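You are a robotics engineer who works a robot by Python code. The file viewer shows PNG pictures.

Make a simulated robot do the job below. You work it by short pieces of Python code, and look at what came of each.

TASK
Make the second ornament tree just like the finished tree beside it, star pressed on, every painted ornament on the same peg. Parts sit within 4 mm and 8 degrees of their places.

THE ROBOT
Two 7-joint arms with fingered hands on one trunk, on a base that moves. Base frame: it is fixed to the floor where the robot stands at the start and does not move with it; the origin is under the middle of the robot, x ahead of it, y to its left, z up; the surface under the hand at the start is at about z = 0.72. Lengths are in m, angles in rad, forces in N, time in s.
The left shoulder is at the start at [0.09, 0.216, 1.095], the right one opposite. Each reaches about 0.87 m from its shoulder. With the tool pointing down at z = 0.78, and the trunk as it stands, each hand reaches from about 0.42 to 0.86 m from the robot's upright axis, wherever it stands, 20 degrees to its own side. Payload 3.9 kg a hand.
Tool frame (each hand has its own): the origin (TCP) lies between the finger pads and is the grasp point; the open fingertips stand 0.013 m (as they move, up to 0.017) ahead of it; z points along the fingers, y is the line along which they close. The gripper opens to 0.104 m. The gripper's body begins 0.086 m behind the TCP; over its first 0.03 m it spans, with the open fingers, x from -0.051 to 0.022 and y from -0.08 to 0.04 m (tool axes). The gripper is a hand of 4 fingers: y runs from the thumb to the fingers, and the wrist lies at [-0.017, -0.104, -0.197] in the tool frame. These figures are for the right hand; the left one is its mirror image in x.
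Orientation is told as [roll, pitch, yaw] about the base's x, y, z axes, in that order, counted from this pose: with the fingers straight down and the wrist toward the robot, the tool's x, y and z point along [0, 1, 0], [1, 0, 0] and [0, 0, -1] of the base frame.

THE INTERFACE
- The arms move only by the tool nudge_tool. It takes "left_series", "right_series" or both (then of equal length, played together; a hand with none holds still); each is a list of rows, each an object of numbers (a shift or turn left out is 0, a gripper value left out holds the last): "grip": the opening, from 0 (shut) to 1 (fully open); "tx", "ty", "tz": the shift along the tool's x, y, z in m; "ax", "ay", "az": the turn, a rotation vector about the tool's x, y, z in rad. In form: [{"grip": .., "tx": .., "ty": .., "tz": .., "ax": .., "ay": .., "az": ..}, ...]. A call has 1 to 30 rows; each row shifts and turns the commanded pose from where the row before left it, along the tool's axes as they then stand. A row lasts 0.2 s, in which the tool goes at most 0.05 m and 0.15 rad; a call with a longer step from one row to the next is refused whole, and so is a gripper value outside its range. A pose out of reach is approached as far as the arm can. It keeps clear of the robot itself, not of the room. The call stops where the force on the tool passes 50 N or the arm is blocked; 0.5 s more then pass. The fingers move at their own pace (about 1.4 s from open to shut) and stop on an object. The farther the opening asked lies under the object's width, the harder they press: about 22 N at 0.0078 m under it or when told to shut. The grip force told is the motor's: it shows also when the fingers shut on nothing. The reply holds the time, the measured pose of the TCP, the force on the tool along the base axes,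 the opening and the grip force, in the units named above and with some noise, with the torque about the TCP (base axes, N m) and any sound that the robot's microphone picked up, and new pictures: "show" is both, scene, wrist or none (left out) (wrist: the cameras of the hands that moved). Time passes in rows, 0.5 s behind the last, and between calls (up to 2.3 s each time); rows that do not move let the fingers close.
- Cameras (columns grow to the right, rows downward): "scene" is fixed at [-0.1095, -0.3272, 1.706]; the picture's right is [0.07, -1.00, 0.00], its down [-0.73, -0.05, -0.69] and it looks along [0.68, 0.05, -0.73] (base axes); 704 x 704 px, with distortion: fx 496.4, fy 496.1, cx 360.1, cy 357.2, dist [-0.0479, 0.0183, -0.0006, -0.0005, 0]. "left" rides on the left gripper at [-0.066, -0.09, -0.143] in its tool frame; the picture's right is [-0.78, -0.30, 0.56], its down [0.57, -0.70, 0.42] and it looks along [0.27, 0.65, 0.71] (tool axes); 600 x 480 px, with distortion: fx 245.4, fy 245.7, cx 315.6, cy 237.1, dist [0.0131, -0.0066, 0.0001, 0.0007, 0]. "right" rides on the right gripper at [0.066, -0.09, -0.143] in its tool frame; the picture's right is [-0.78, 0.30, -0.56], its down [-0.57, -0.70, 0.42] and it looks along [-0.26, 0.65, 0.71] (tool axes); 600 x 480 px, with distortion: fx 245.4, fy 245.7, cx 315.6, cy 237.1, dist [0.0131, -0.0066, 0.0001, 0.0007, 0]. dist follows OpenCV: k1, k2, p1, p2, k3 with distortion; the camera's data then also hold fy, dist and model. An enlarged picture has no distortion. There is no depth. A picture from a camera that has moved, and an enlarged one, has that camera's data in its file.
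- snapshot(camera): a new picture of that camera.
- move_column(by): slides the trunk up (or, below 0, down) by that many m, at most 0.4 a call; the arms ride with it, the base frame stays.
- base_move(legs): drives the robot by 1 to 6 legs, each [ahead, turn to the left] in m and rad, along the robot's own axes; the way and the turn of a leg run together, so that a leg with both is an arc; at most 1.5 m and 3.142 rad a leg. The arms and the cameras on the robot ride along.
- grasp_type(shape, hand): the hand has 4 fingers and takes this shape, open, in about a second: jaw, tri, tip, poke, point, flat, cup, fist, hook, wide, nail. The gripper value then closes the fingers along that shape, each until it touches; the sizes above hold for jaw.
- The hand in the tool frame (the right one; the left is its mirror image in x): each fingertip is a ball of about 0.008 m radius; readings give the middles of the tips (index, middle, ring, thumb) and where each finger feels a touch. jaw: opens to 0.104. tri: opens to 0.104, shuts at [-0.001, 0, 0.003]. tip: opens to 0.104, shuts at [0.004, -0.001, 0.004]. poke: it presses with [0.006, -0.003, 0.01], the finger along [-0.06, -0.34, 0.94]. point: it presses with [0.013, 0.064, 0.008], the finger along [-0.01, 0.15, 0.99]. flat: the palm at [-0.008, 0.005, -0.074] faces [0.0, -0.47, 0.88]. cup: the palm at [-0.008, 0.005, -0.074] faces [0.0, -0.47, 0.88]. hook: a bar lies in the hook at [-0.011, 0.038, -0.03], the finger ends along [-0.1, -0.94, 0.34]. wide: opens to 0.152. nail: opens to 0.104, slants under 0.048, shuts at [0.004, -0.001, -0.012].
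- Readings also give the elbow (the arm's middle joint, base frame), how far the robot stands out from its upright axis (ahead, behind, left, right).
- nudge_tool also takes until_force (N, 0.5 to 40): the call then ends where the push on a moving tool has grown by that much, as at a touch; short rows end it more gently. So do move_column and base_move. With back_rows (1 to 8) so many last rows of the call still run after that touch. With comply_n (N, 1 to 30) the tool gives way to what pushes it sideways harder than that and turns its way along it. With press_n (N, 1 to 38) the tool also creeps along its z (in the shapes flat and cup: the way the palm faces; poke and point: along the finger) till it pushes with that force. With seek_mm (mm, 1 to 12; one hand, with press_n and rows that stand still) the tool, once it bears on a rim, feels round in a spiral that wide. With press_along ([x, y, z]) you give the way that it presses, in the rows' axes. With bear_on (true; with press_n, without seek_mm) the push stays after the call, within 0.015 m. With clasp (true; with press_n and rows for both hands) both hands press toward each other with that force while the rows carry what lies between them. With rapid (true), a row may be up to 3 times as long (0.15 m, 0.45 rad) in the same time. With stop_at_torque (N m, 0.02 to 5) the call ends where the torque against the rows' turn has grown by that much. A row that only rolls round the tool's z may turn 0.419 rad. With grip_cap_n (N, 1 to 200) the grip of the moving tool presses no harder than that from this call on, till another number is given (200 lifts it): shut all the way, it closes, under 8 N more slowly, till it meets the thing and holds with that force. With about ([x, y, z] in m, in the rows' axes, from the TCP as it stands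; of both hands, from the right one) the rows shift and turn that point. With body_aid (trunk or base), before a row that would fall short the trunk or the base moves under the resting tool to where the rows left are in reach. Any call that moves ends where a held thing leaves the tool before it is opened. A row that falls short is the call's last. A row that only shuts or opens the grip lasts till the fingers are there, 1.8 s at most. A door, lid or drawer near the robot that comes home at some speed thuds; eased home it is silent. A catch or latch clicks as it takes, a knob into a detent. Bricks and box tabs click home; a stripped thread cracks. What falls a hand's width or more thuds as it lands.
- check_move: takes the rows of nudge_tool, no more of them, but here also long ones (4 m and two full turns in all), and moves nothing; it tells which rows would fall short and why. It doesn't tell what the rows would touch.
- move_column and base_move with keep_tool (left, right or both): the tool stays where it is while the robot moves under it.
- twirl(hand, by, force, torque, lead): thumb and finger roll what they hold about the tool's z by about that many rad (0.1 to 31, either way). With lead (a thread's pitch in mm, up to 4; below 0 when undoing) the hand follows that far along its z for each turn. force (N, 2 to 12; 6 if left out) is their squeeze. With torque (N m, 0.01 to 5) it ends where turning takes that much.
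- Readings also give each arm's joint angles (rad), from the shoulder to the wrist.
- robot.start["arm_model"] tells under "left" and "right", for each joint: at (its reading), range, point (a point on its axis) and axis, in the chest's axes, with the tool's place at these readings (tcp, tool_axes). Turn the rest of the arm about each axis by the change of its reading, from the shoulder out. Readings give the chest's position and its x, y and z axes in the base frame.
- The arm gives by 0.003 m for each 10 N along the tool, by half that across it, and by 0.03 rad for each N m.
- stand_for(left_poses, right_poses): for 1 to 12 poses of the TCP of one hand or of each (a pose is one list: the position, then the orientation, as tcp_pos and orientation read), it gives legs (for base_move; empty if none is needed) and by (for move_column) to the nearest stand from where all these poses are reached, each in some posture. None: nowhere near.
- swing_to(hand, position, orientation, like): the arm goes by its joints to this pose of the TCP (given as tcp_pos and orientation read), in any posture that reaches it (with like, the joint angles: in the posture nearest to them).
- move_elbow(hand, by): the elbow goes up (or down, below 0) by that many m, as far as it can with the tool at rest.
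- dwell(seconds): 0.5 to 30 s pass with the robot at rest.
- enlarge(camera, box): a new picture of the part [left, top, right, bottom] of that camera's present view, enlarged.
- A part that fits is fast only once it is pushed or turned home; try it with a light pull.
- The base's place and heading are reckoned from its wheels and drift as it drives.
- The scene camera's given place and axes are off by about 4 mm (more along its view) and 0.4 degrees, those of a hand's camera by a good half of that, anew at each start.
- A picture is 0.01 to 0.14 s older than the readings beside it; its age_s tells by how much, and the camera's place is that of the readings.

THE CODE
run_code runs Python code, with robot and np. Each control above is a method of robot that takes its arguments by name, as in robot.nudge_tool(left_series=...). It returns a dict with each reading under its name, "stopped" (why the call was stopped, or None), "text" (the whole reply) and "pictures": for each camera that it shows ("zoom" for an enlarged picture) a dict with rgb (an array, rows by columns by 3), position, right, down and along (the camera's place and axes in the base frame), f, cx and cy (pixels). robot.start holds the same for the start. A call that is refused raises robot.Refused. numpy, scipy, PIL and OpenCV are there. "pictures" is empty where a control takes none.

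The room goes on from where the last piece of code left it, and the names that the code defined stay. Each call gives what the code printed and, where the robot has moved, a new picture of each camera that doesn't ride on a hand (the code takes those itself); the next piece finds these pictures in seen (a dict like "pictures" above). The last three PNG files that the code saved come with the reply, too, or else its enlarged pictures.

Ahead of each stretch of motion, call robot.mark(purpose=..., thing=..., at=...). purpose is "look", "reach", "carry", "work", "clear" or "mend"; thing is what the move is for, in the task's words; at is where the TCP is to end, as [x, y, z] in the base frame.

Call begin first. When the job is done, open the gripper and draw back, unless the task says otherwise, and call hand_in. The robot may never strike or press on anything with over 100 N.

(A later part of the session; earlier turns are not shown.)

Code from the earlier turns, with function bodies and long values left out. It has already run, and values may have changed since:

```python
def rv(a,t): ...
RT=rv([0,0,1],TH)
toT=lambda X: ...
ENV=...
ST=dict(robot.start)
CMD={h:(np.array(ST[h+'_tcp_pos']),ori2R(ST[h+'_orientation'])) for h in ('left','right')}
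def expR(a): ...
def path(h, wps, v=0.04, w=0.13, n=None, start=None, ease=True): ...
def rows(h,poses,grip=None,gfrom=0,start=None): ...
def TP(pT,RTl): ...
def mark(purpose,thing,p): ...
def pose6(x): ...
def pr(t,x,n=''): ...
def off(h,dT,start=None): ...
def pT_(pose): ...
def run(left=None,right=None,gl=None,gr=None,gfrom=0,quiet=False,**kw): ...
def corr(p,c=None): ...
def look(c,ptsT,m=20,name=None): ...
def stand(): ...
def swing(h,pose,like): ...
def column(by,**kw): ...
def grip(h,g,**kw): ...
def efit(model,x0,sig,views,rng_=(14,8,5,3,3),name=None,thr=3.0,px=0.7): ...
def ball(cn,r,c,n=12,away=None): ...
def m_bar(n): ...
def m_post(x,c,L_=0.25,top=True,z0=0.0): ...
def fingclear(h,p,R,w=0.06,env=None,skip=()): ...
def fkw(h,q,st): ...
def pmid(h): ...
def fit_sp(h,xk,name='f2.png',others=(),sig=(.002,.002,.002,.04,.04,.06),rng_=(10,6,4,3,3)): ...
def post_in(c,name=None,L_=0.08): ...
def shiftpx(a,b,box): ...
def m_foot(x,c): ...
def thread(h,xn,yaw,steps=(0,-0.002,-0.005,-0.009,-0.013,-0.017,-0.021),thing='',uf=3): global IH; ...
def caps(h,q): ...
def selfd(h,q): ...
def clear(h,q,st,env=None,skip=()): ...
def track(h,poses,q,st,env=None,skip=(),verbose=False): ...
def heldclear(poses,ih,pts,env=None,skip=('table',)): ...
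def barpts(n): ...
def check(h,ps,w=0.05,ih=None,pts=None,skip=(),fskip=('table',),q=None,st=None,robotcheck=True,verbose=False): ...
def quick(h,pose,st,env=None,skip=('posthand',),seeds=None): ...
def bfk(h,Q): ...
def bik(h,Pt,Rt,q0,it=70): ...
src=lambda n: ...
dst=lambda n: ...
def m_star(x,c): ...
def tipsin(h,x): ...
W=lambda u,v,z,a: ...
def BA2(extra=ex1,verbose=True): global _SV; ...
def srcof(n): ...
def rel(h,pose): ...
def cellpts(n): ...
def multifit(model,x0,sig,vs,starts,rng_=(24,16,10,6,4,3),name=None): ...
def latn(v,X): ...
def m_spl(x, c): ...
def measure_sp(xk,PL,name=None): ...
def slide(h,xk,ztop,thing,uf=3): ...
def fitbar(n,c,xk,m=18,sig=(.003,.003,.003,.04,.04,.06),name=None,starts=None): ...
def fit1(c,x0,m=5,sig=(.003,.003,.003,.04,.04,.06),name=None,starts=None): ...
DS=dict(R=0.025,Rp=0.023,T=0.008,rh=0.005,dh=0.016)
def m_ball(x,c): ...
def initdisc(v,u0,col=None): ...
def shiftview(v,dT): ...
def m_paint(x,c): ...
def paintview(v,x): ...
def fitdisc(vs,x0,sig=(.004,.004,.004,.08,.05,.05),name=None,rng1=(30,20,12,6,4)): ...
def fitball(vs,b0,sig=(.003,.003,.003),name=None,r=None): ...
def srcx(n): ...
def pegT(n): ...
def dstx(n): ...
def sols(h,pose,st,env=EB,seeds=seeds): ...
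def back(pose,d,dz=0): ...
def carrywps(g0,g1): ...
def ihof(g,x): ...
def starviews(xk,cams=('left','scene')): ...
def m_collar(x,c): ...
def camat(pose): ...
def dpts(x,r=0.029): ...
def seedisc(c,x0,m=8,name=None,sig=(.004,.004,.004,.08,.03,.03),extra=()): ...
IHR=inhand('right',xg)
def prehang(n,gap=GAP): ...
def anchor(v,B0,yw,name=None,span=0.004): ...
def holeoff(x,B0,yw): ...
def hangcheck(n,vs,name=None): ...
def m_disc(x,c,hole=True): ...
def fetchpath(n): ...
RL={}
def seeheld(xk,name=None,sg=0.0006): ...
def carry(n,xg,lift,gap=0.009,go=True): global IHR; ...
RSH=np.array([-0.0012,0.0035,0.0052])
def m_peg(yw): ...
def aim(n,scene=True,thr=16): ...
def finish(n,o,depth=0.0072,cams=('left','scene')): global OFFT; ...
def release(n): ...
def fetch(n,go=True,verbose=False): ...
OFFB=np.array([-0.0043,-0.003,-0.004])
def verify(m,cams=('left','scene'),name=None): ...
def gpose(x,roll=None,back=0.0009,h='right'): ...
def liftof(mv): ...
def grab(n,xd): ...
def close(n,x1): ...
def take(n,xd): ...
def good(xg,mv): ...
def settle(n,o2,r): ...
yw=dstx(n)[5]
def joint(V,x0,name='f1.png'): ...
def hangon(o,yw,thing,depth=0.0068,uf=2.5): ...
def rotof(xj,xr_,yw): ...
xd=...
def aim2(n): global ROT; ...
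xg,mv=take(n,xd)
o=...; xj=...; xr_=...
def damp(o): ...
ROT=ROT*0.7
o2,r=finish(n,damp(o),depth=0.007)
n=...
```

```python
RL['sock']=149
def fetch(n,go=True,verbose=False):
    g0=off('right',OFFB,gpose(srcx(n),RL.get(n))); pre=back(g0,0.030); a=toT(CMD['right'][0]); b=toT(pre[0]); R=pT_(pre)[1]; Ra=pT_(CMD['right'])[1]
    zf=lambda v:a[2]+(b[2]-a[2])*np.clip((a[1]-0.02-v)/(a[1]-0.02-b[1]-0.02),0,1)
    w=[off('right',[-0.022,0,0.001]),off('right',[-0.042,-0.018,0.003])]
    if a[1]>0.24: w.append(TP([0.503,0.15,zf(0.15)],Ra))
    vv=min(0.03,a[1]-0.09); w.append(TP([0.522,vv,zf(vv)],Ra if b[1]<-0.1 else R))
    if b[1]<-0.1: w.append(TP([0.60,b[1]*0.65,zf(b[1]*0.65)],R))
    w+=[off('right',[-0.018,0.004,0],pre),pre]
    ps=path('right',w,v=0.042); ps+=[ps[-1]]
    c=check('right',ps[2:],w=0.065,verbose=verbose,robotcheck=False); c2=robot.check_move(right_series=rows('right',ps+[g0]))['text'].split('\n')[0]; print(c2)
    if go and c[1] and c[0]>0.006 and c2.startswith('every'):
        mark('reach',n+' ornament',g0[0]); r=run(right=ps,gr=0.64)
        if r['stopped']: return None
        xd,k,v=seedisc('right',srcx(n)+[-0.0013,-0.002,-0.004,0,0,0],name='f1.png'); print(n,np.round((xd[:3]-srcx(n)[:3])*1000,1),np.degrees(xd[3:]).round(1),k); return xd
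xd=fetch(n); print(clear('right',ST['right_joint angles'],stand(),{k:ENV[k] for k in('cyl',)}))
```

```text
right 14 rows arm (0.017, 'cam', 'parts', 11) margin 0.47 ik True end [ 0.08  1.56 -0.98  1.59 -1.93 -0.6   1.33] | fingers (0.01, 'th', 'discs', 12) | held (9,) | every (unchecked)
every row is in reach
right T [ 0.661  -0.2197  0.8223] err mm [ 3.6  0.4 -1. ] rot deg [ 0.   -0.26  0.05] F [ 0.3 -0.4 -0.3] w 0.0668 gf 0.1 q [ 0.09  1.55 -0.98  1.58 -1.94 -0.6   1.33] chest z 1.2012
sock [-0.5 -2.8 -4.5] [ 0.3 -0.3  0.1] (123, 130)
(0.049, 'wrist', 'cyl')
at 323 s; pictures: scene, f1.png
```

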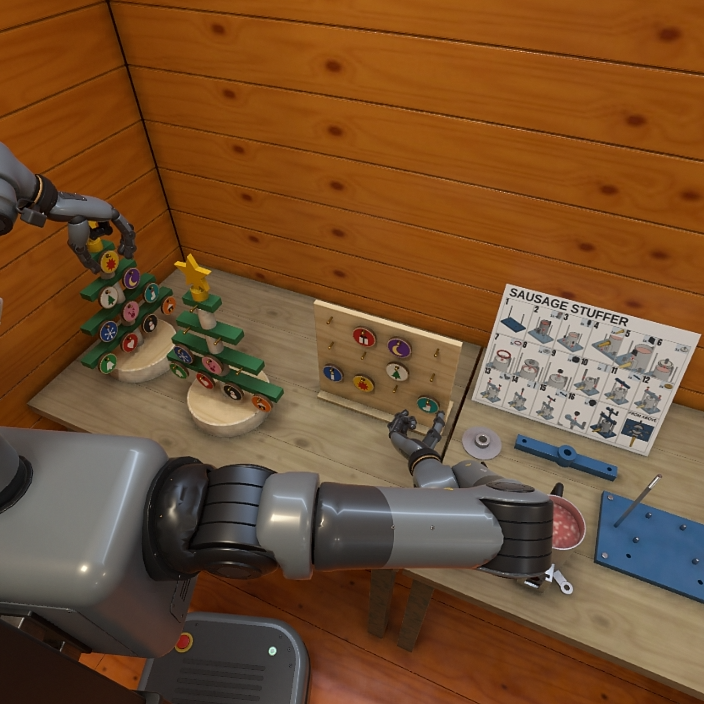

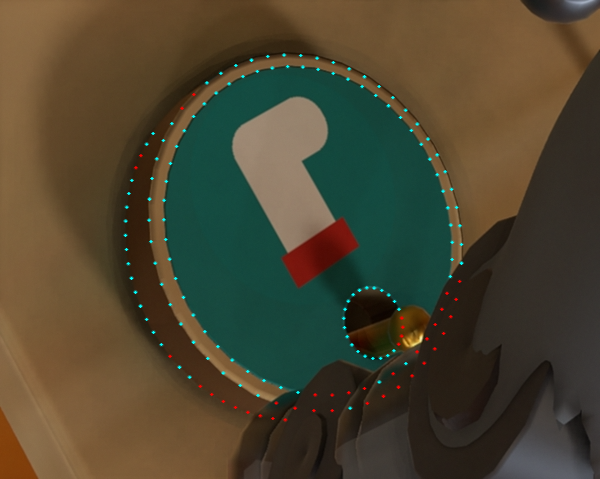

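```python
OFFT=np.array([-0.003,-0.0012,-0.002])
xg,mv=take(n,xd)
if good(xg,mv) and carry(n,xg,liftof(mv)): o,xj,xr_,V=aim2(n)
```

```text
offset [-4.1 -3.2 -3.6]
right T [ 0.6906 -0.2198  0.8239] err mm [3.  0.5 0.3] rot deg [-0.14 -0.22  0.36] F [-0.9 -0.   0.5] w 0.0626 gf 0.1 q [ 0.18  1.51 -1.    1.5  -2.02 -0.55  1.43] chest z 1.2012
disc [ 0.6916 -0.2202  0.8237] [ 0.   -0.14  0.41] [] (89, 91)
[[  2.9  28.1 -28.3]
 [  1.3  39.9 -10.7]
 [  2.4 -33.7  21. ]]
depth 2.2 centre [2.3 0.1 0.8] F [-0.9, 0.3, 0.5]
right T [ 0.6905 -0.2197  0.8238] err mm [3.  0.6 0.2] rot deg [-0.14 -0.21  0.36] F [-0.2  0.3 -0.7] w 0.0457 gf 4.7 q [ 0.18  1.51 -1.    1.5  -2.02 -0.55  1.43] chest z 1.2012
 tips [[0.0092, 0.0286, 0.0037], [-0.0109, 0.0294, 0.0039], [-0.0305, -0.0077, -0.0583], [0.0009, -0.0327, 0.0028]] touch [[0.0082, 0.0239, 0.0043], [-0.0093, 0.0234, 0.0044], None, [0.0002, -0.0272, 0.0033]] None
held [ 0.6917 -0.2205  0.8242] [ 0.01  0.98 -0.43] [] (75, 82)
[[  2.3  20.7 -23. ]
 [  2.   31.8  -6.2]
 [  2.3 -27.5  15.8]] moved [ 0.1 -0.5  0.6]
right 18 rows arm (0.019, 'cam', 'parts', 0) margin 0.38 ik True end [ 0.21  0.63 -1.17  1.99 -0.85 -1.   -0.54] | fingers (0.009, 'th', 'bar3', 16) | held (0.012, 'bar3', 16) | every row is in reach
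right T [0.5215 0.1676 0.8895] err mm [ 1.1  0.7 -1.4] rot deg [ 0.18 -0.22  0.18] F [ 0.5 -1.1  0. ] w 0.0449 gf 4.7 q [ 0.24  0.64 -1.2   1.98 -0.84 -1.01 -0.51] chest z 1.2009
in hand [0.5229 0.1663 0.8892] [ 0.18 -0.24 -0.77] [] (78, 86)
[2.7 1.7 1.7] 0.0449
left [-0.0004  0.0006 -0.0003] (26, 36)
scene [-0.0001 -0.0011 -0.0008] (27, 36)
joint [0.5238 0.1685 0.8921] [ 0.93 -0.62 -1.26] [] (209, 272)
hole-ball [-17.6   1.2  -1.1] right-only [-19.6   2.7   1.2] views 2
refit [0.5238 0.1685 0.8921] [ 0.92 -0.62 -1.26] [] (208, 271)
hole-ball [-17.6   1.2  -1.1] rot [0. 0. 0.]
at 331 s; pictures: scene, f3.png, f2.png, f1.png
```

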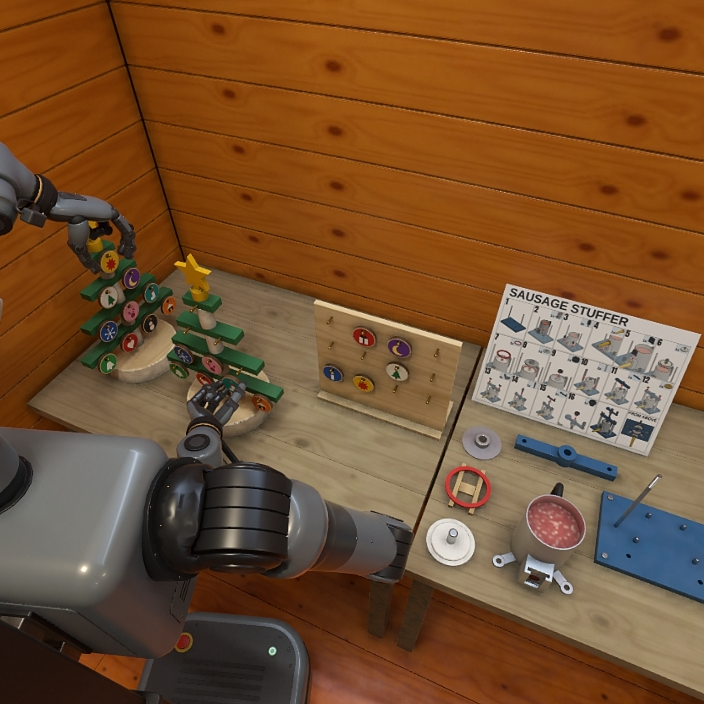

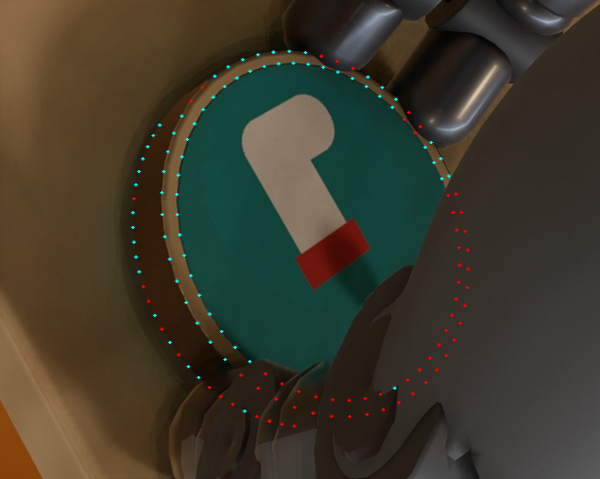

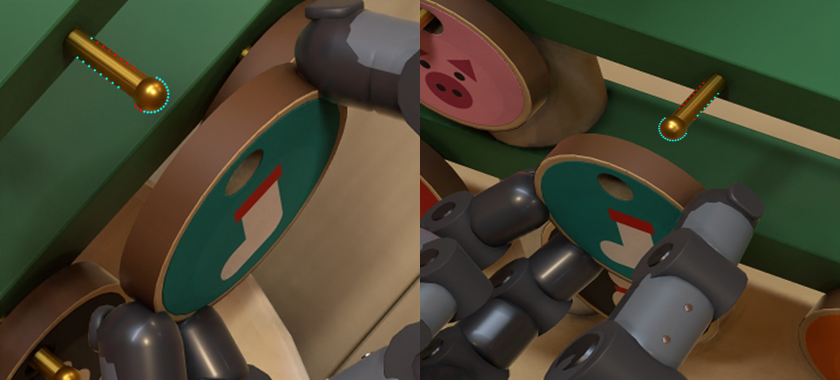

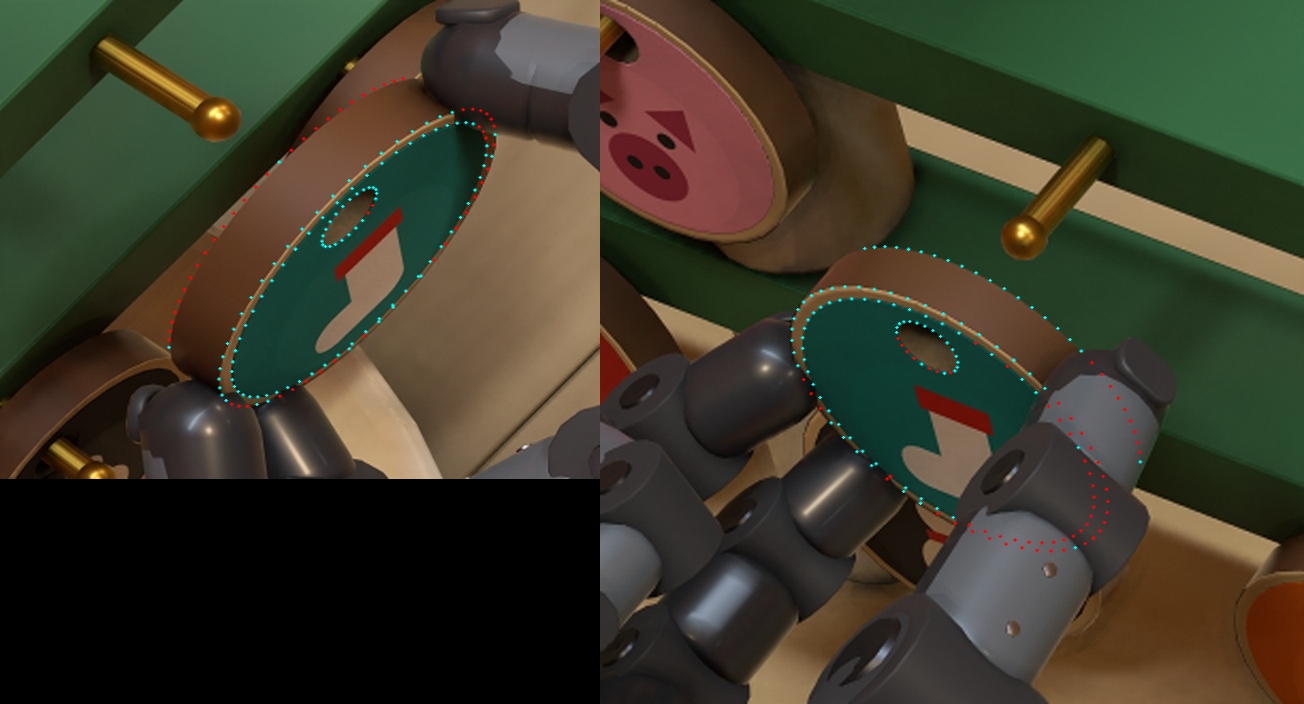

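```python
o2,r=finish(n,damp(o),depth=0.007); print(ST['right_wrist_force'])
if settle(n,o2,r):
    last=n; n='tree'; xd=fetch(n); verify(last,name='f2.png')
```

```text
right T [0.5507 0.164  0.8877] err mm [ 1.4 -1.2 -1.4] rot deg [ 0.21 -0.14  0.03] F [-0.1 -0.3 -0.1] w 0.0446 gf 4.6 q [ 0.27  0.66 -1.15  1.94 -0.8  -0.96 -0.49] chest z 1.2009
sock off place mm [-0.4 -1.   0.7] deg [-0.5 -1.4  0.6] (231, 260)
OFFT now [-2.4 -0.9 -1.6]
[-0.2, -0.3, -0.1]
right T [0.5505 0.1641 0.8877] err mm [ 1.2 -1.1 -1.4] rot deg [ 0.22 -0.13  0.05] F [0.1 0.5 0.2] w 0.065 gf 0.0 q [ 0.27  0.66 -1.15  1.94 -0.8  -0.96 -0.49] chest z 1.2009
 tips [[0.0101, 0.0399, 0.0042], [-0.011, 0.0394, 0.0031], [-0.0298, -0.0073, -0.0553], [0.0005, -0.0416, 0.0032]] touch [[0.0082, 0.0241, 0.004], [-0.0087, 0.0238, 0.004], None, [0.0003, -0.0272, 0.0024]] None
right 10 rows arm (0.077, 'palm', 'discs', 8) margin 0.3 ik True end [-0.04  1.59 -0.74  1.81 -1.78 -0.58  1.34] | fingers (0.008, 'th', 'discs', 8) | held (9,) | every (unchecked)
every row is in reach
right T [ 0.6607 -0.1429  0.8988] err mm [ 3.4 -1.3  0.1] rot deg [-0.47 -0.21  0.13] F [0.7 0.4 0.7] w 0.0672 gf 0.0 q [ 0.01  1.59 -0.78  1.8  -1.77 -0.58  1.33] chest z 1.2026
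tree [ 0.2 -3.2 -4.5] [-0.1 -0.2  0.6] (120, 145)
sock off place mm [-0.7  1.1  0.5] deg [ 3.9 -0.4  0.2] (308, 322)
   dist 1.4 mm, angle 3.9
at 337 s; pictures: scene, f1.png, f2.png
```

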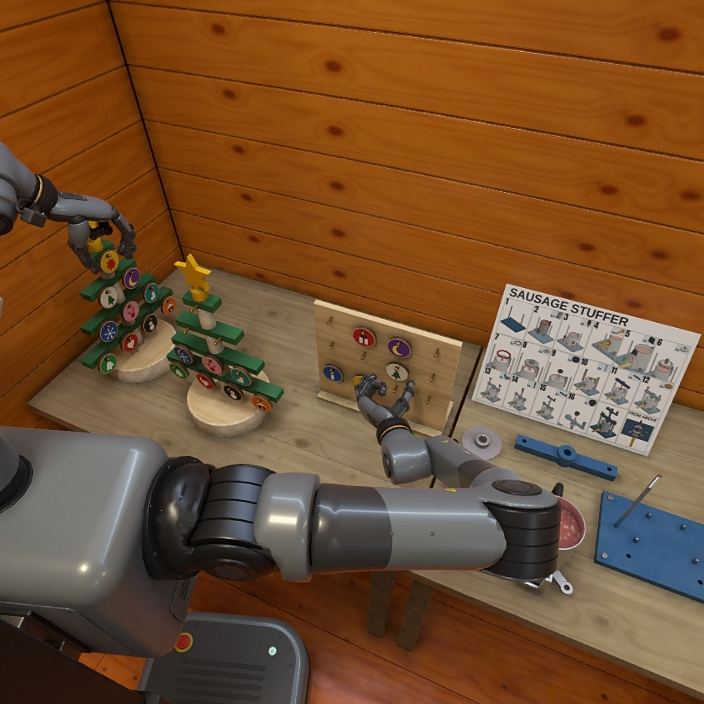

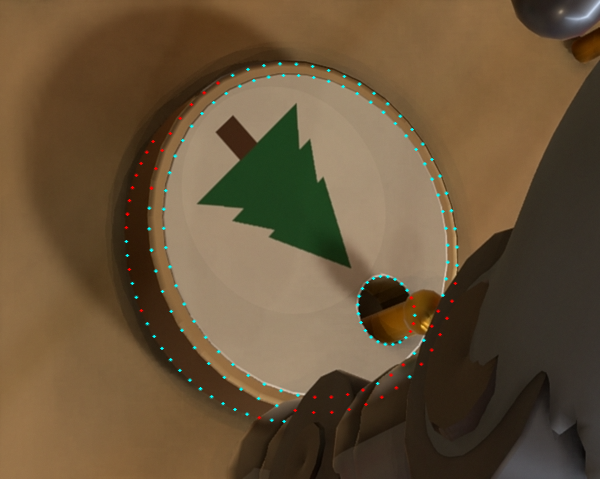

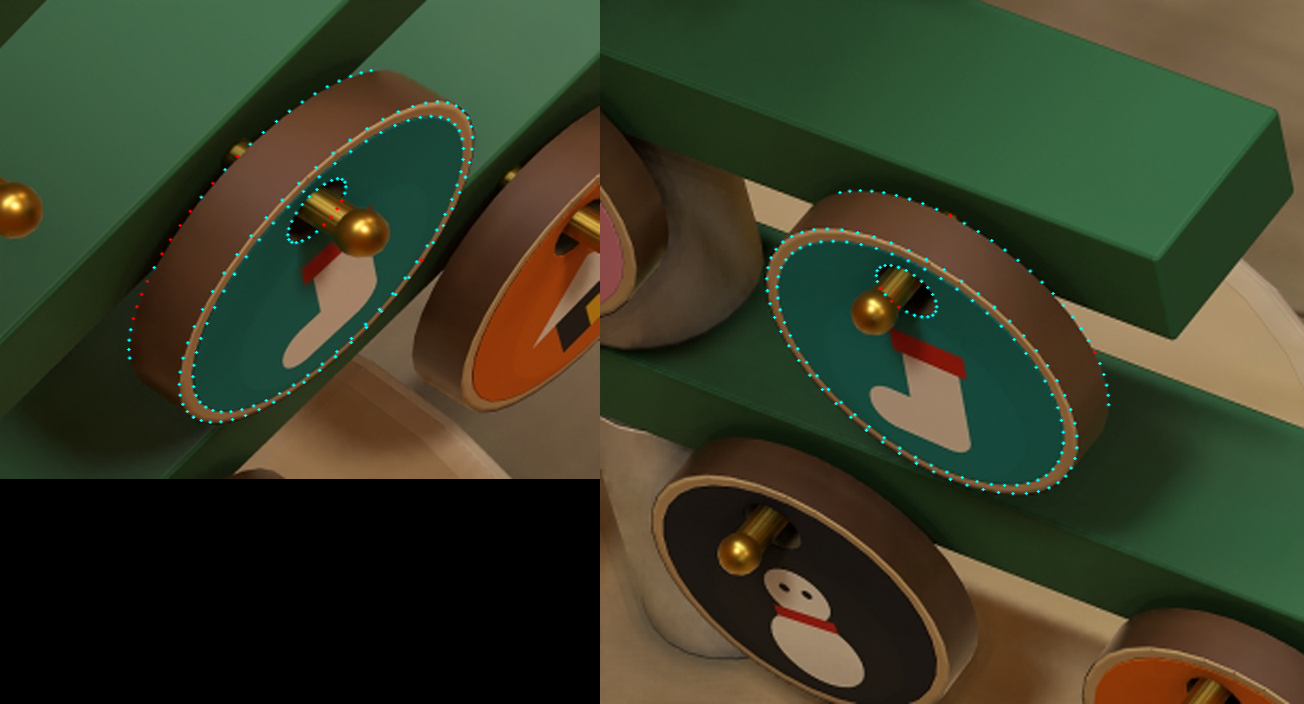

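```python
v=corr(look('right',dpts(xd),8)); d=RT.T@(pose6(xd)[0]-np.array(v['position'])); d/=np.linalg.norm(d)
for s in (-0.003,-0.0015,0,0.0015):
    x_,sd,k=efit(m_disc,np.r_[xd[:3]+s*d,0,0,0.003],(.004,.004,.004,.05,.01,.01),[v],rng_=(4,3,3)); print(s,np.round((x_[:3]-srcx(n)[:3])*1000,1),k)
xb_,k,v=seedisc('right',srcx('moon')+[-0.001,-0.003,-0.0045,0,0,0]); print('moon',np.round((xb_[:3]-srcx('moon')[:3])*1000,1),k)
```

```text
-0.003 [ 0.2 -3.1 -4.5] (124, 145)
-0.0015 [ 0.2 -3.2 -4.5] (117, 145)
0 [ 0.2 -3.1 -4.4] (119, 146)
0.0015 [ 0.2 -3.1 -4.4] (118, 145)
moon [-0.6 -3.7 -5. ] (95, 108)
at 337 s; pictures: 1116_zoom.png, 1118_zoom.png
```

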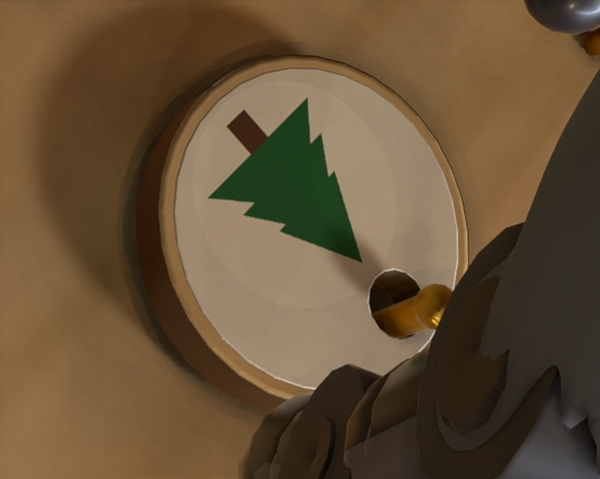

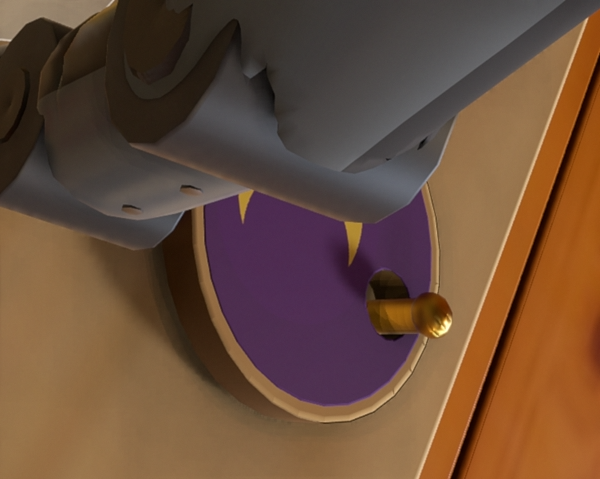

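```python
xd[:3]+=-0.0006*d
xg,mv=take(n,xd)
if good(xg,mv) and carry(n,xg,liftof(mv)): o,xj,xr_,V=aim2(n)
```

```text
offset [-3.6 -2.3 -4.7]
right T [ 0.6884 -0.1405  0.8983] err mm [0.4 0.5 0.3] rot deg [-0.54 -0.07  0.09] F [-0.1  1.1 -0.2] w 0.0624 gf 0.1 q [ 0.1   1.54 -0.8   1.72 -1.86 -0.52  1.43] chest z 1.2026
disc [ 0.6911 -0.1414  0.8993] [-0.   -0.32  0.64] [] (73, 88)
[[  1.   35.6 -22.1]
 [  0.8  42.3  -2.7]
 [  0.9 -37.8  11.1]]
depth 0.9 centre [ 0.9  0.6 -0.6] F [0.3, 1.1, -0.2]
right T [ 0.6912 -0.1392  0.8992] err mm [1.6 1.7 1.2] rot deg [-0.46 -0.08  0.01] F [-0.4 -0.3  0.1] w 0.056 gf 0.1 q [ 0.1   1.54 -0.8   1.72 -1.86 -0.51  1.43] chest z 1.2026
right T [ 0.6911 -0.1393  0.8991] err mm [1.5 1.7 1.1] rot deg [-0.47 -0.06  0.01] F [ 0.2  0.5 -0.3] w 0.0455 gf 4.6 q [ 0.1   1.54 -0.8   1.72 -1.86 -0.51  1.43] chest z 1.2026
 tips [[0.01, 0.0306, 0.0042], [-0.0111, 0.0297, 0.0041], [-0.0295, -0.0071, -0.0587], [0.0001, -0.0327, 0.0033]] touch [[0.0067, 0.0239, 0.0043], [-0.0102, 0.0244, 0.0042], None, [0.0003, -0.0258, 0.002]] None
held [ 0.6906 -0.1405  0.8996] [-0.01 -0.18  0.12] [] (57, 75)
[[  4.   27.7 -19.1]
 [  4.   33.    1.3]
 [  4.4 -30.    8.9]] moved [-0.4  0.9  0.5]
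right 20 rows arm (0.045, 'palm', 'discs', 0) margin 0.27 ik True end [ 0.41  0.31 -1.15  1.81 -0.8  -1.03 -0.46] | fingers (0.004, 'th', 'bar2', 18) | held (0.01, 'bar2', 19) | every row is in reach
right T [0.5268 0.2859 0.9622] err mm [ 1.9  1.4 -2.5] rot deg [ 0.05 -0.09  0.12] F [-0.3  0.3 -0.5] w 0.0457 gf 4.5 q [ 0.44  0.32 -1.16  1.81 -0.79 -1.04 -0.44] chest z 1.2013
in hand [0.5266 0.2843 0.9624] [ 0.05  0.7  -1.25] [] (65, 84)
[3.2 3.2 4.4] 0.0457
left [0.0002 0.0017 0.0001] (25, 35)
scene [ 0.0002 -0.0005 -0.0003] (31, 36)
joint [0.5291 0.2872 0.9656] [ 5.56  0.97 -0.39] [] (183, 269)
hole-ball [-14.4   1.4  -1.6] right-only [-18.2   3.5   0.5] views 2
refit [0.5291 0.2872 0.9656] [ 5.54  0.96 -0.4 ] [] (185, 270)
hole-ball [-14.4   1.4  -1.6] rot [5.5 0.  0. ]
at 345 s; pictures: scene, f3.png, f2.png, f1.png
```

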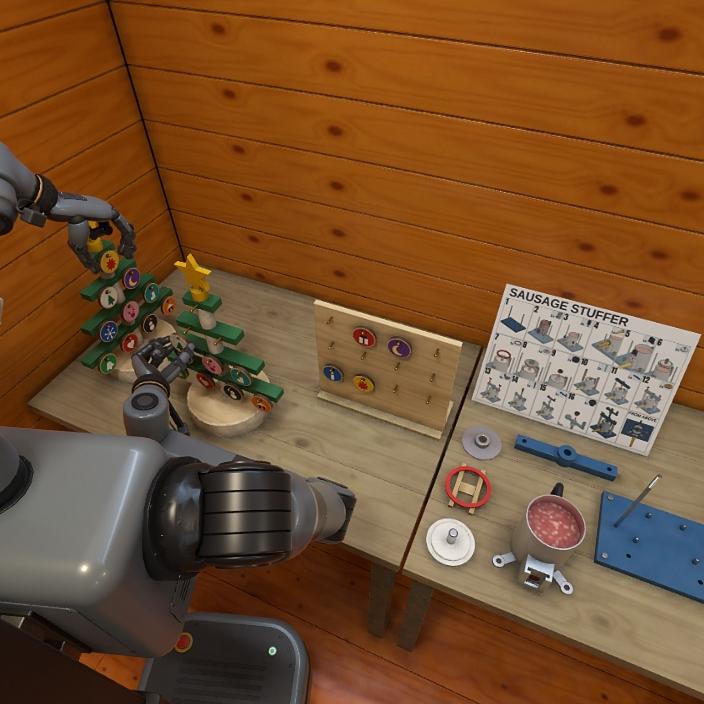

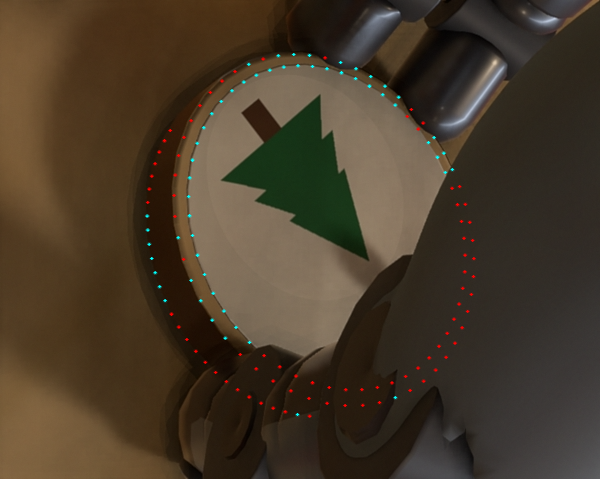

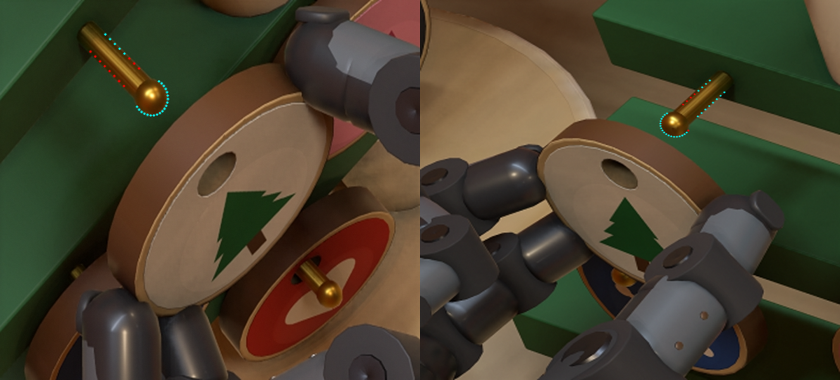

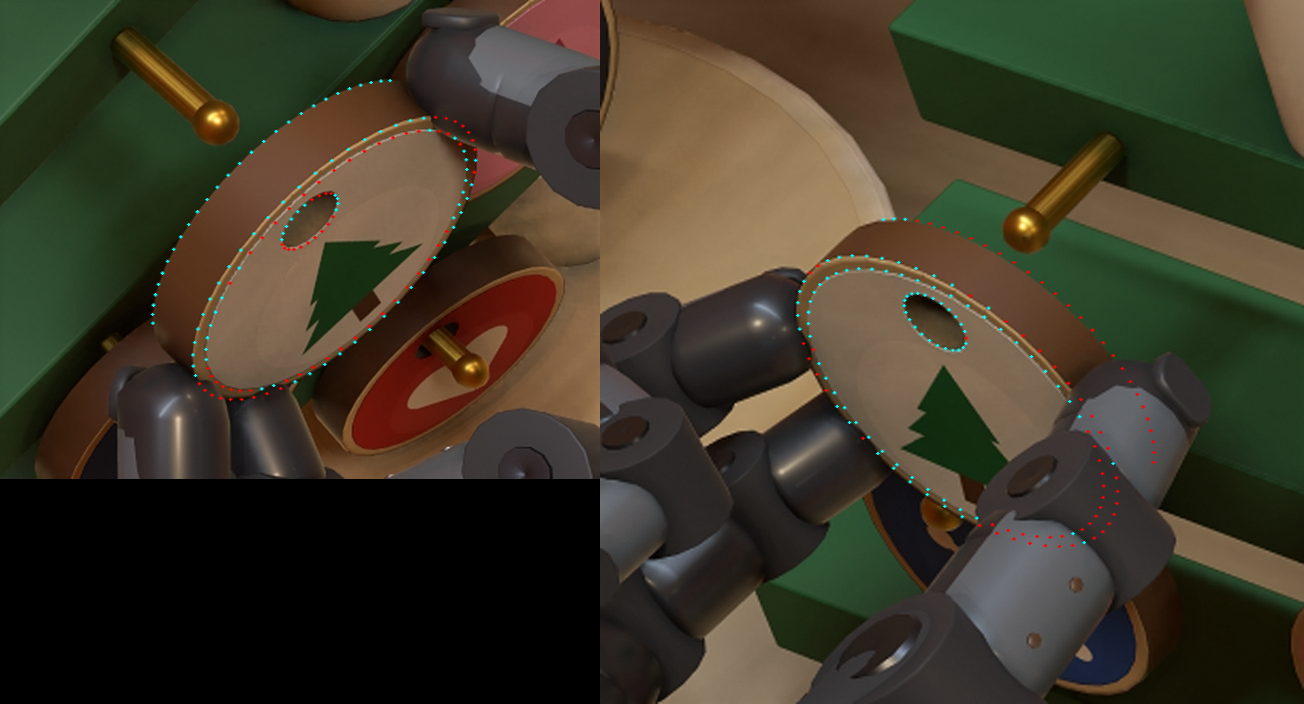

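```python
def hangon(o,yw,thing,depth=0.0068,uf=2.5):
    Rz=rv([0,0,1],yw); du=depth+0.0044-o[0]; n_=int(np.ceil((du-0.002)/0.0048)); L=[Rz@np.array([0.002,-o[1],-o[2]])]
    for i in range(1,n_+1): L.append(Rz@np.array([0.002+(du-0.002)*i/n_,-o[1],-o[2]-(0.001 if i==n_ else 0)]))
    L.append(Rz@np.array([du,-o[1],-o[2]-0.0024]))
    p,R=CMD['right']; H=p+R@(IHR[0]+DS['dh']*IHR[1][:,2]); D=RT@expR(-ROT)@RT.T; s=(H+D@(p-H),D@R)
    ps=[off('right',d,s) for d in L]; mark('carry',thing,ps[-1][0]); return run(right=ps,until_force=uf)
o2,r=finish(n,damp(o),depth=0.0063); print(ST['right_wrist_force'])
if settle(n,o2,r):
    last=n; n='moon'; xd=fetch(n); verify(last,name='f2.png')
```

```text
right T [0.5506 0.2825 0.9614] err mm [ 0.6  1.  -1.9] rot deg [-0.22 -0.26  0.26] F [ 0.6 -0.4  0.8] w 0.0452 gf 4.4 q [ 0.49  0.35 -1.14  1.8  -0.67 -1.05 -0.55] chest z 1.2012
tree off place mm [-1.6 -0.3  1. ] deg [-0.2  1.5 -1. ] (225, 263)
OFFT now [-4.8 -3.4 -1.1]
[0.4, -0.6, 0.8]
right T [0.5502 0.2826 0.9614] err mm [ 0.2  1.1 -1.9] rot deg [-0.19 -0.22  0.29] F [ 0.3 -0.3  0.2] w 0.064 gf 0.1 q [ 0.49  0.35 -1.14  1.8  -0.67 -1.05 -0.55] chest z 1.2011
 tips [[0.0095, 0.0395, 0.0039], [-0.0114, 0.0399, 0.005], [-0.0304, -0.0071, -0.0545], [-0.0001, -0.0414, 0.0024]] touch [[0.007, 0.0238, 0.0034], [-0.0098, 0.024, 0.0042], None, [0.0003, -0.0263, 0.0028]] None
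right 13 rows arm (0.077, 'palm', 'discs', 11) margin 0.1 ik True end [-0.43  1.79 -0.27  1.95 -1.66 -0.54  1.38] | fingers (0.008, 'th', 'discs', 11) | held (9,) | every (unchecked)
every row is in reach
right T [ 0.6588 -0.1412  0.974 ] err mm [1.5 0.5 0.1] rot deg [-0.23 -0.01  0.42] F [-0.4 -0.4  0.5] w 0.0666 gf 0.0 q [-0.36  1.81 -0.34  1.95 -1.65 -0.55  1.38] chest z 1.2015
moon [-1.  -1.3 -5. ] [-0.4  0.2  0.4] (125, 142)
tree off place mm [-0.9 -0.1  0.5] deg [-0.5 -0.3 -1.2] (304, 325)
   dist 1.1 mm, angle 1.4
at 351 s; pictures: scene, f1.png, f2.png
```

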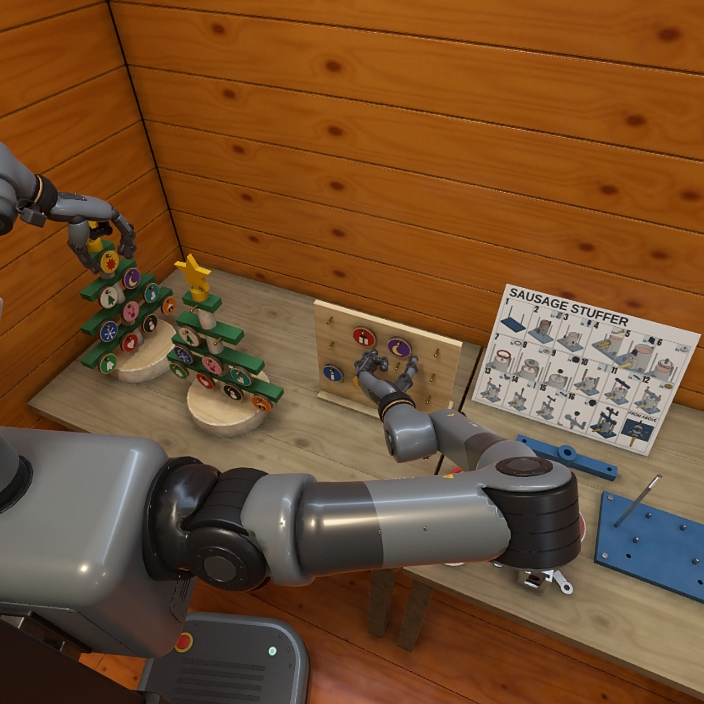

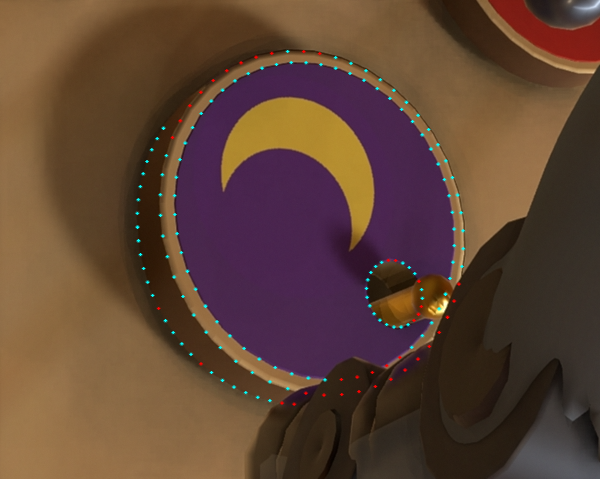

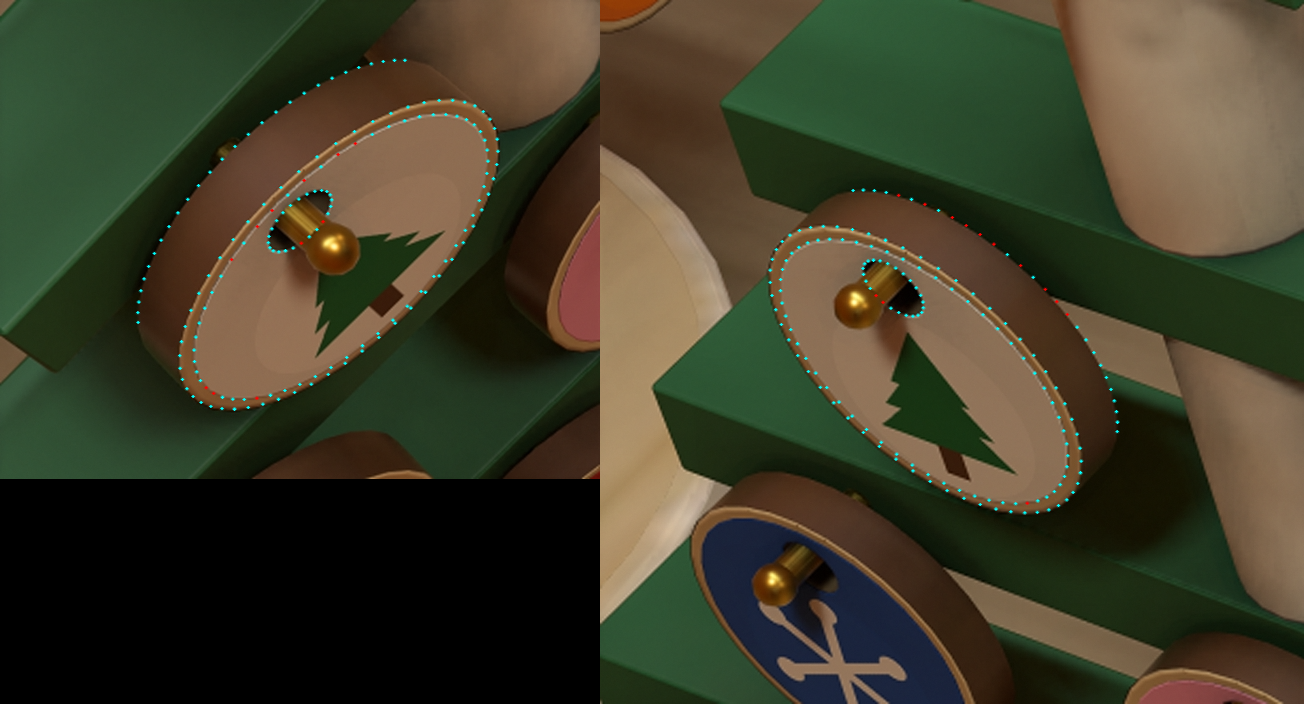

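```python
OFFT=np.array([-0.0033,-0.002,-0.0014])
xg,mv=take(n,xd)
if good(xg,mv) and carry(n,xg,liftof(mv)): o,xj,xr_,V=aim2(n)
```

```text
offset [-2.4 -2.  -5.1]
right T [ 0.6935 -0.1415  0.9719] err mm [ 4.2 -0.8 -0.9] rot deg [-0.   -0.07  0.05] F [-0.  -1.2  0.3] w 0.0626 gf 0.1 q [-0.2   1.68 -0.39  1.86 -1.8  -0.41  1.48] chest z 1.2014
disc [ 0.6925 -0.1428  0.9736] [-0.   -0.42 -0.21] [] (78, 80)
[[  4.3  35.7 -22.6]
 [  3.4  42.4  -2.5]
 [  4.8 -37.    9.9]]
depth 4.2 centre [ 4.3  1.1 -1.3] F [-0.4, -1.1, 0.3]
right T [ 0.6906 -0.141   0.9733] err mm [ 2.8 -0.3  0.5] rot deg [-0.11 -0.03  0.14] F [ 0.6 -0.6  0.7] w 0.0559 gf 0.0 q [-0.21  1.69 -0.38  1.87 -1.79 -0.41  1.48] chest z 1.2014
right T [ 0.6907 -0.1409  0.9732] err mm [ 2.9 -0.3  0.4] rot deg [-0.08 -0.02  0.12] F [0.1 0.7 0.8] w 0.0462 gf 5.0 q [-0.21  1.69 -0.38  1.87 -1.79 -0.41  1.48] chest z 1.2014
 tips [[0.0087, 0.0286, 0.0036], [-0.0106, 0.0303, 0.0037], [-0.0303, -0.0071, -0.0596], [0.0003, -0.0329, 0.0029]] touch [[0.0065, 0.0239, 0.0041], [-0.0102, 0.0243, 0.0041], None, [-0.0001, -0.0262, 0.003]] None
held [ 0.6924 -0.1414  0.9744] [ 0.03 -0.    0.61] [] (70, 78)
[[  1.6  25.3 -17.8]
 [  1.8  32.6   0.2]
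 [  1.5 -31.1   8.1]] moved [-0.2  1.3  0.9]
right 17 rows arm (0.047, 'palm', 'discs', 0) margin 0.15 ik True end [ 0.26  0.54 -1.12  2.06 -0.84 -1.   -0.45] | fingers (0.008, 'th', 'bar2', 15) | held (0.011, 'bar2', 15) | every row is in reach
right T [0.5233 0.2042 0.9645] err mm [ 2.1  0.2 -0. ] rot deg [-0.32 -0.12  0.11] F [0.1 0.4 0.1] w 0.0454 gf 4.3 q [ 0.28  0.54 -1.12  2.05 -0.83 -1.01 -0.45] chest z 1.2012
in hand [0.5258 0.2032 0.9656] [-0.32 -0.02  0.3 ] [] (77, 84)
[1.3 1.5 0.2] 0.0454
left [-0.0002  0.0007 -0.0003] (29, 36)
scene [-0.0001 -0.0008 -0.0007] (35, 35)
joint [0.5259 0.205  0.9681] [ 2.99 -0.28 -0.21] [] (211, 279)
hole-ball [-17.1  -1.3   1. ] right-only [-18.4   1.5   3.7] views 2
refit [0.5259 0.205  0.9681] [ 2.99 -0.28 -0.21] [] (210, 279)
hole-ball [-17.1  -1.3   1. ] rot [3. 0. 0.]
at 358 s; pictures: scene, f3.png, f2.png, f1.png
```

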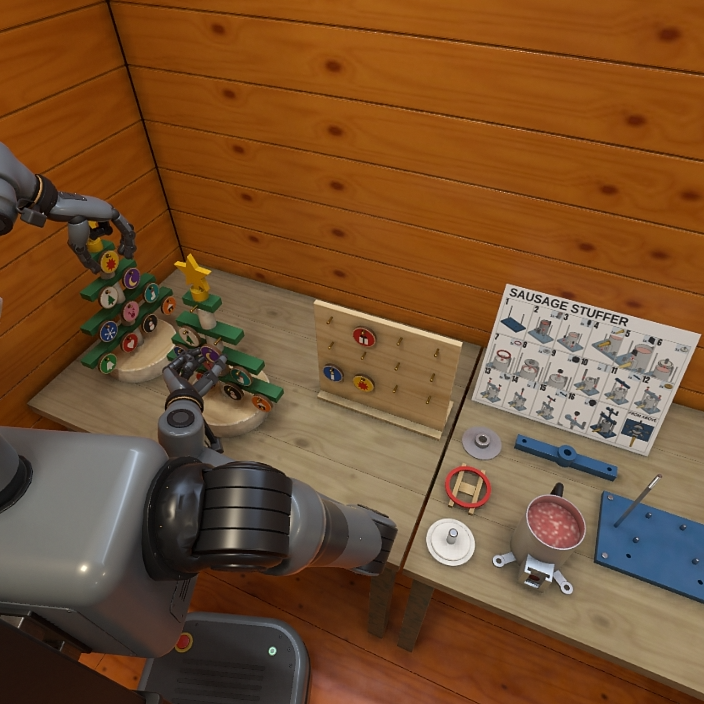

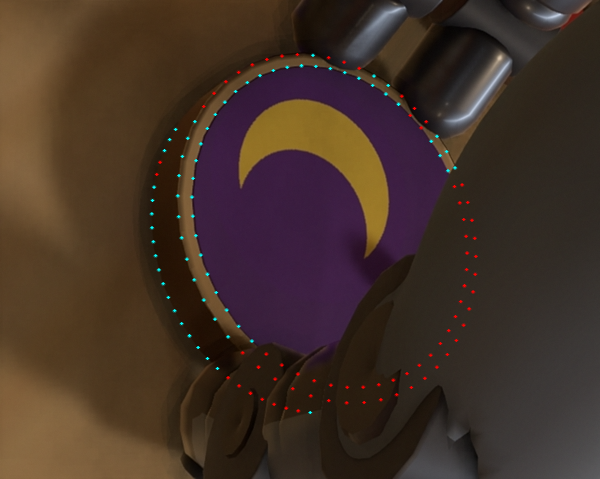

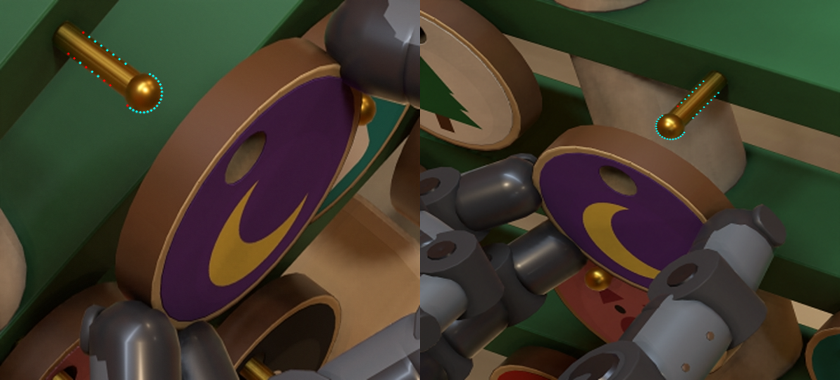

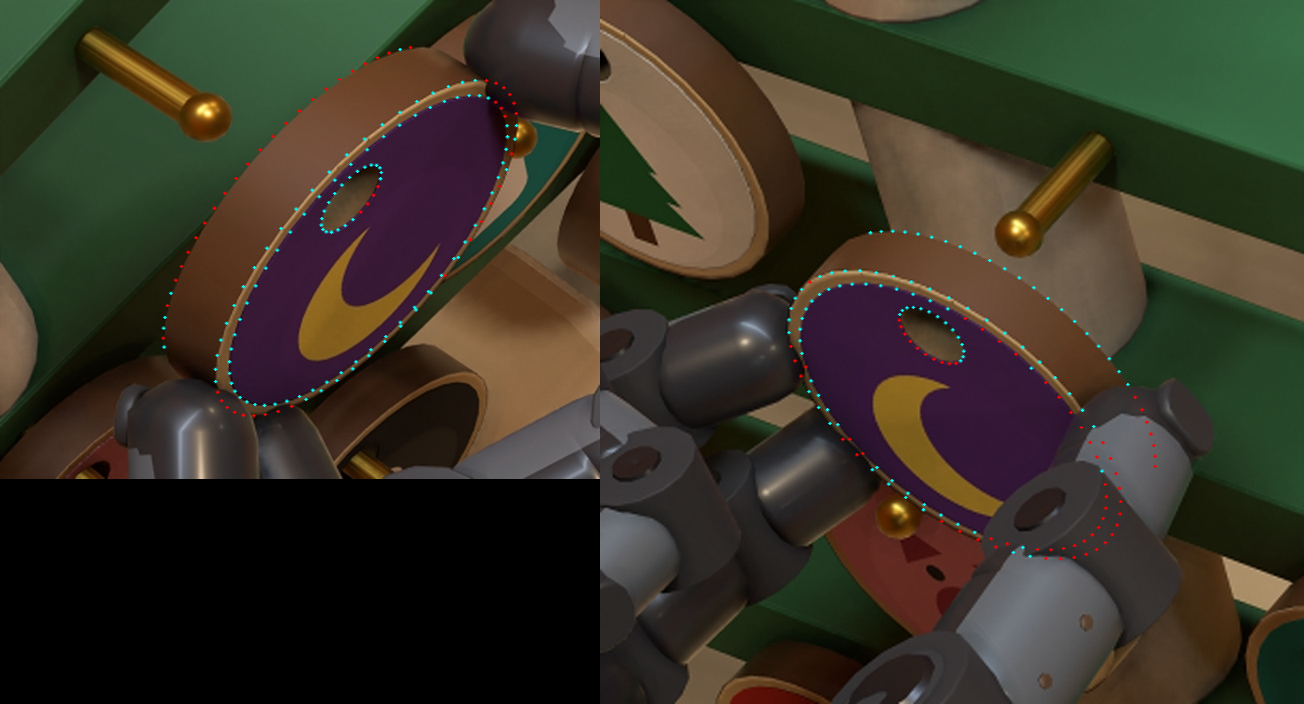

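```python
o2,r=finish(n,[o[0],o[1]*0.8,o[2]+0.0001],depth=0.007); print(ST['right_wrist_force'])
if settle(n,o2,r):
    last=n; n='burst'; xd=fetch(n); verify(last,name='f2.png')
```

```text
right T [0.5502 0.2033 0.9583] err mm [ 0.5 -0.5 -2.6] rot deg [-0.28 -0.21  0.15] F [-0.1 -0.7  1. ] w 0.0453 gf 4.3 q [ 0.33  0.56 -1.09  2.01 -0.75 -0.99 -0.48] chest z 1.2008
moon off place mm [-1.7  0.1  0.5] deg [-0.1 -2.4  1.1] (230, 272)
OFFT now [-1.9 -1.9 -2.4]
[-0.3, -0.6, 1.0]
right T [0.5504 0.2034 0.9578] err mm [ 0.7 -0.4 -3.1] rot deg [-0.31 -0.15  0.15] F [-0.5 -0.4 -0.2] w 0.0658 gf 0.0 q [ 0.33  0.56 -1.09  2.01 -0.75 -0.99 -0.48] chest z 1.2007
 tips [[0.0101, 0.0403, 0.0041], [-0.0106, 0.04, 0.0051], [-0.0305, -0.007, -0.0542], [-0.0004, -0.0408, 0.0029]] touch [[0.0068, 0.0229, 0.0042], [-0.0101, 0.0236, 0.0035], None, [0.0, -0.0266, 0.0045]] None
right 11 rows arm (0.043, 'cam', 'table', 8) margin 0.33 ik True end [ 0.14  1.23 -0.93  1.64 -1.74 -0.54  1.07] | fingers (0.008, 'th', 'discs', 9) | held (9,) | every (unchecked)
every row is in reach
right T [ 0.6597 -0.0649  0.8229] err mm [ 2.3 -1.6 -0.6] rot deg [-0.16 -0.15  0.15] F [-0.1  0.8  0.1] w 0.0674 gf 0.1 q [ 0.17  1.24 -0.96  1.63 -1.73 -0.55  1.07] chest z 1.2003
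burst [-2.3 -3.6 -4. ] [ 0.2 -0.4 -0.1] (119, 127)
moon off place mm [-2.6  0.3  0.6] deg [1.1 0.2 2.7] (308, 325)
   dist 2.7 mm, angle 2.9
at 364 s; pictures: scene, f1.png, f2.png
```

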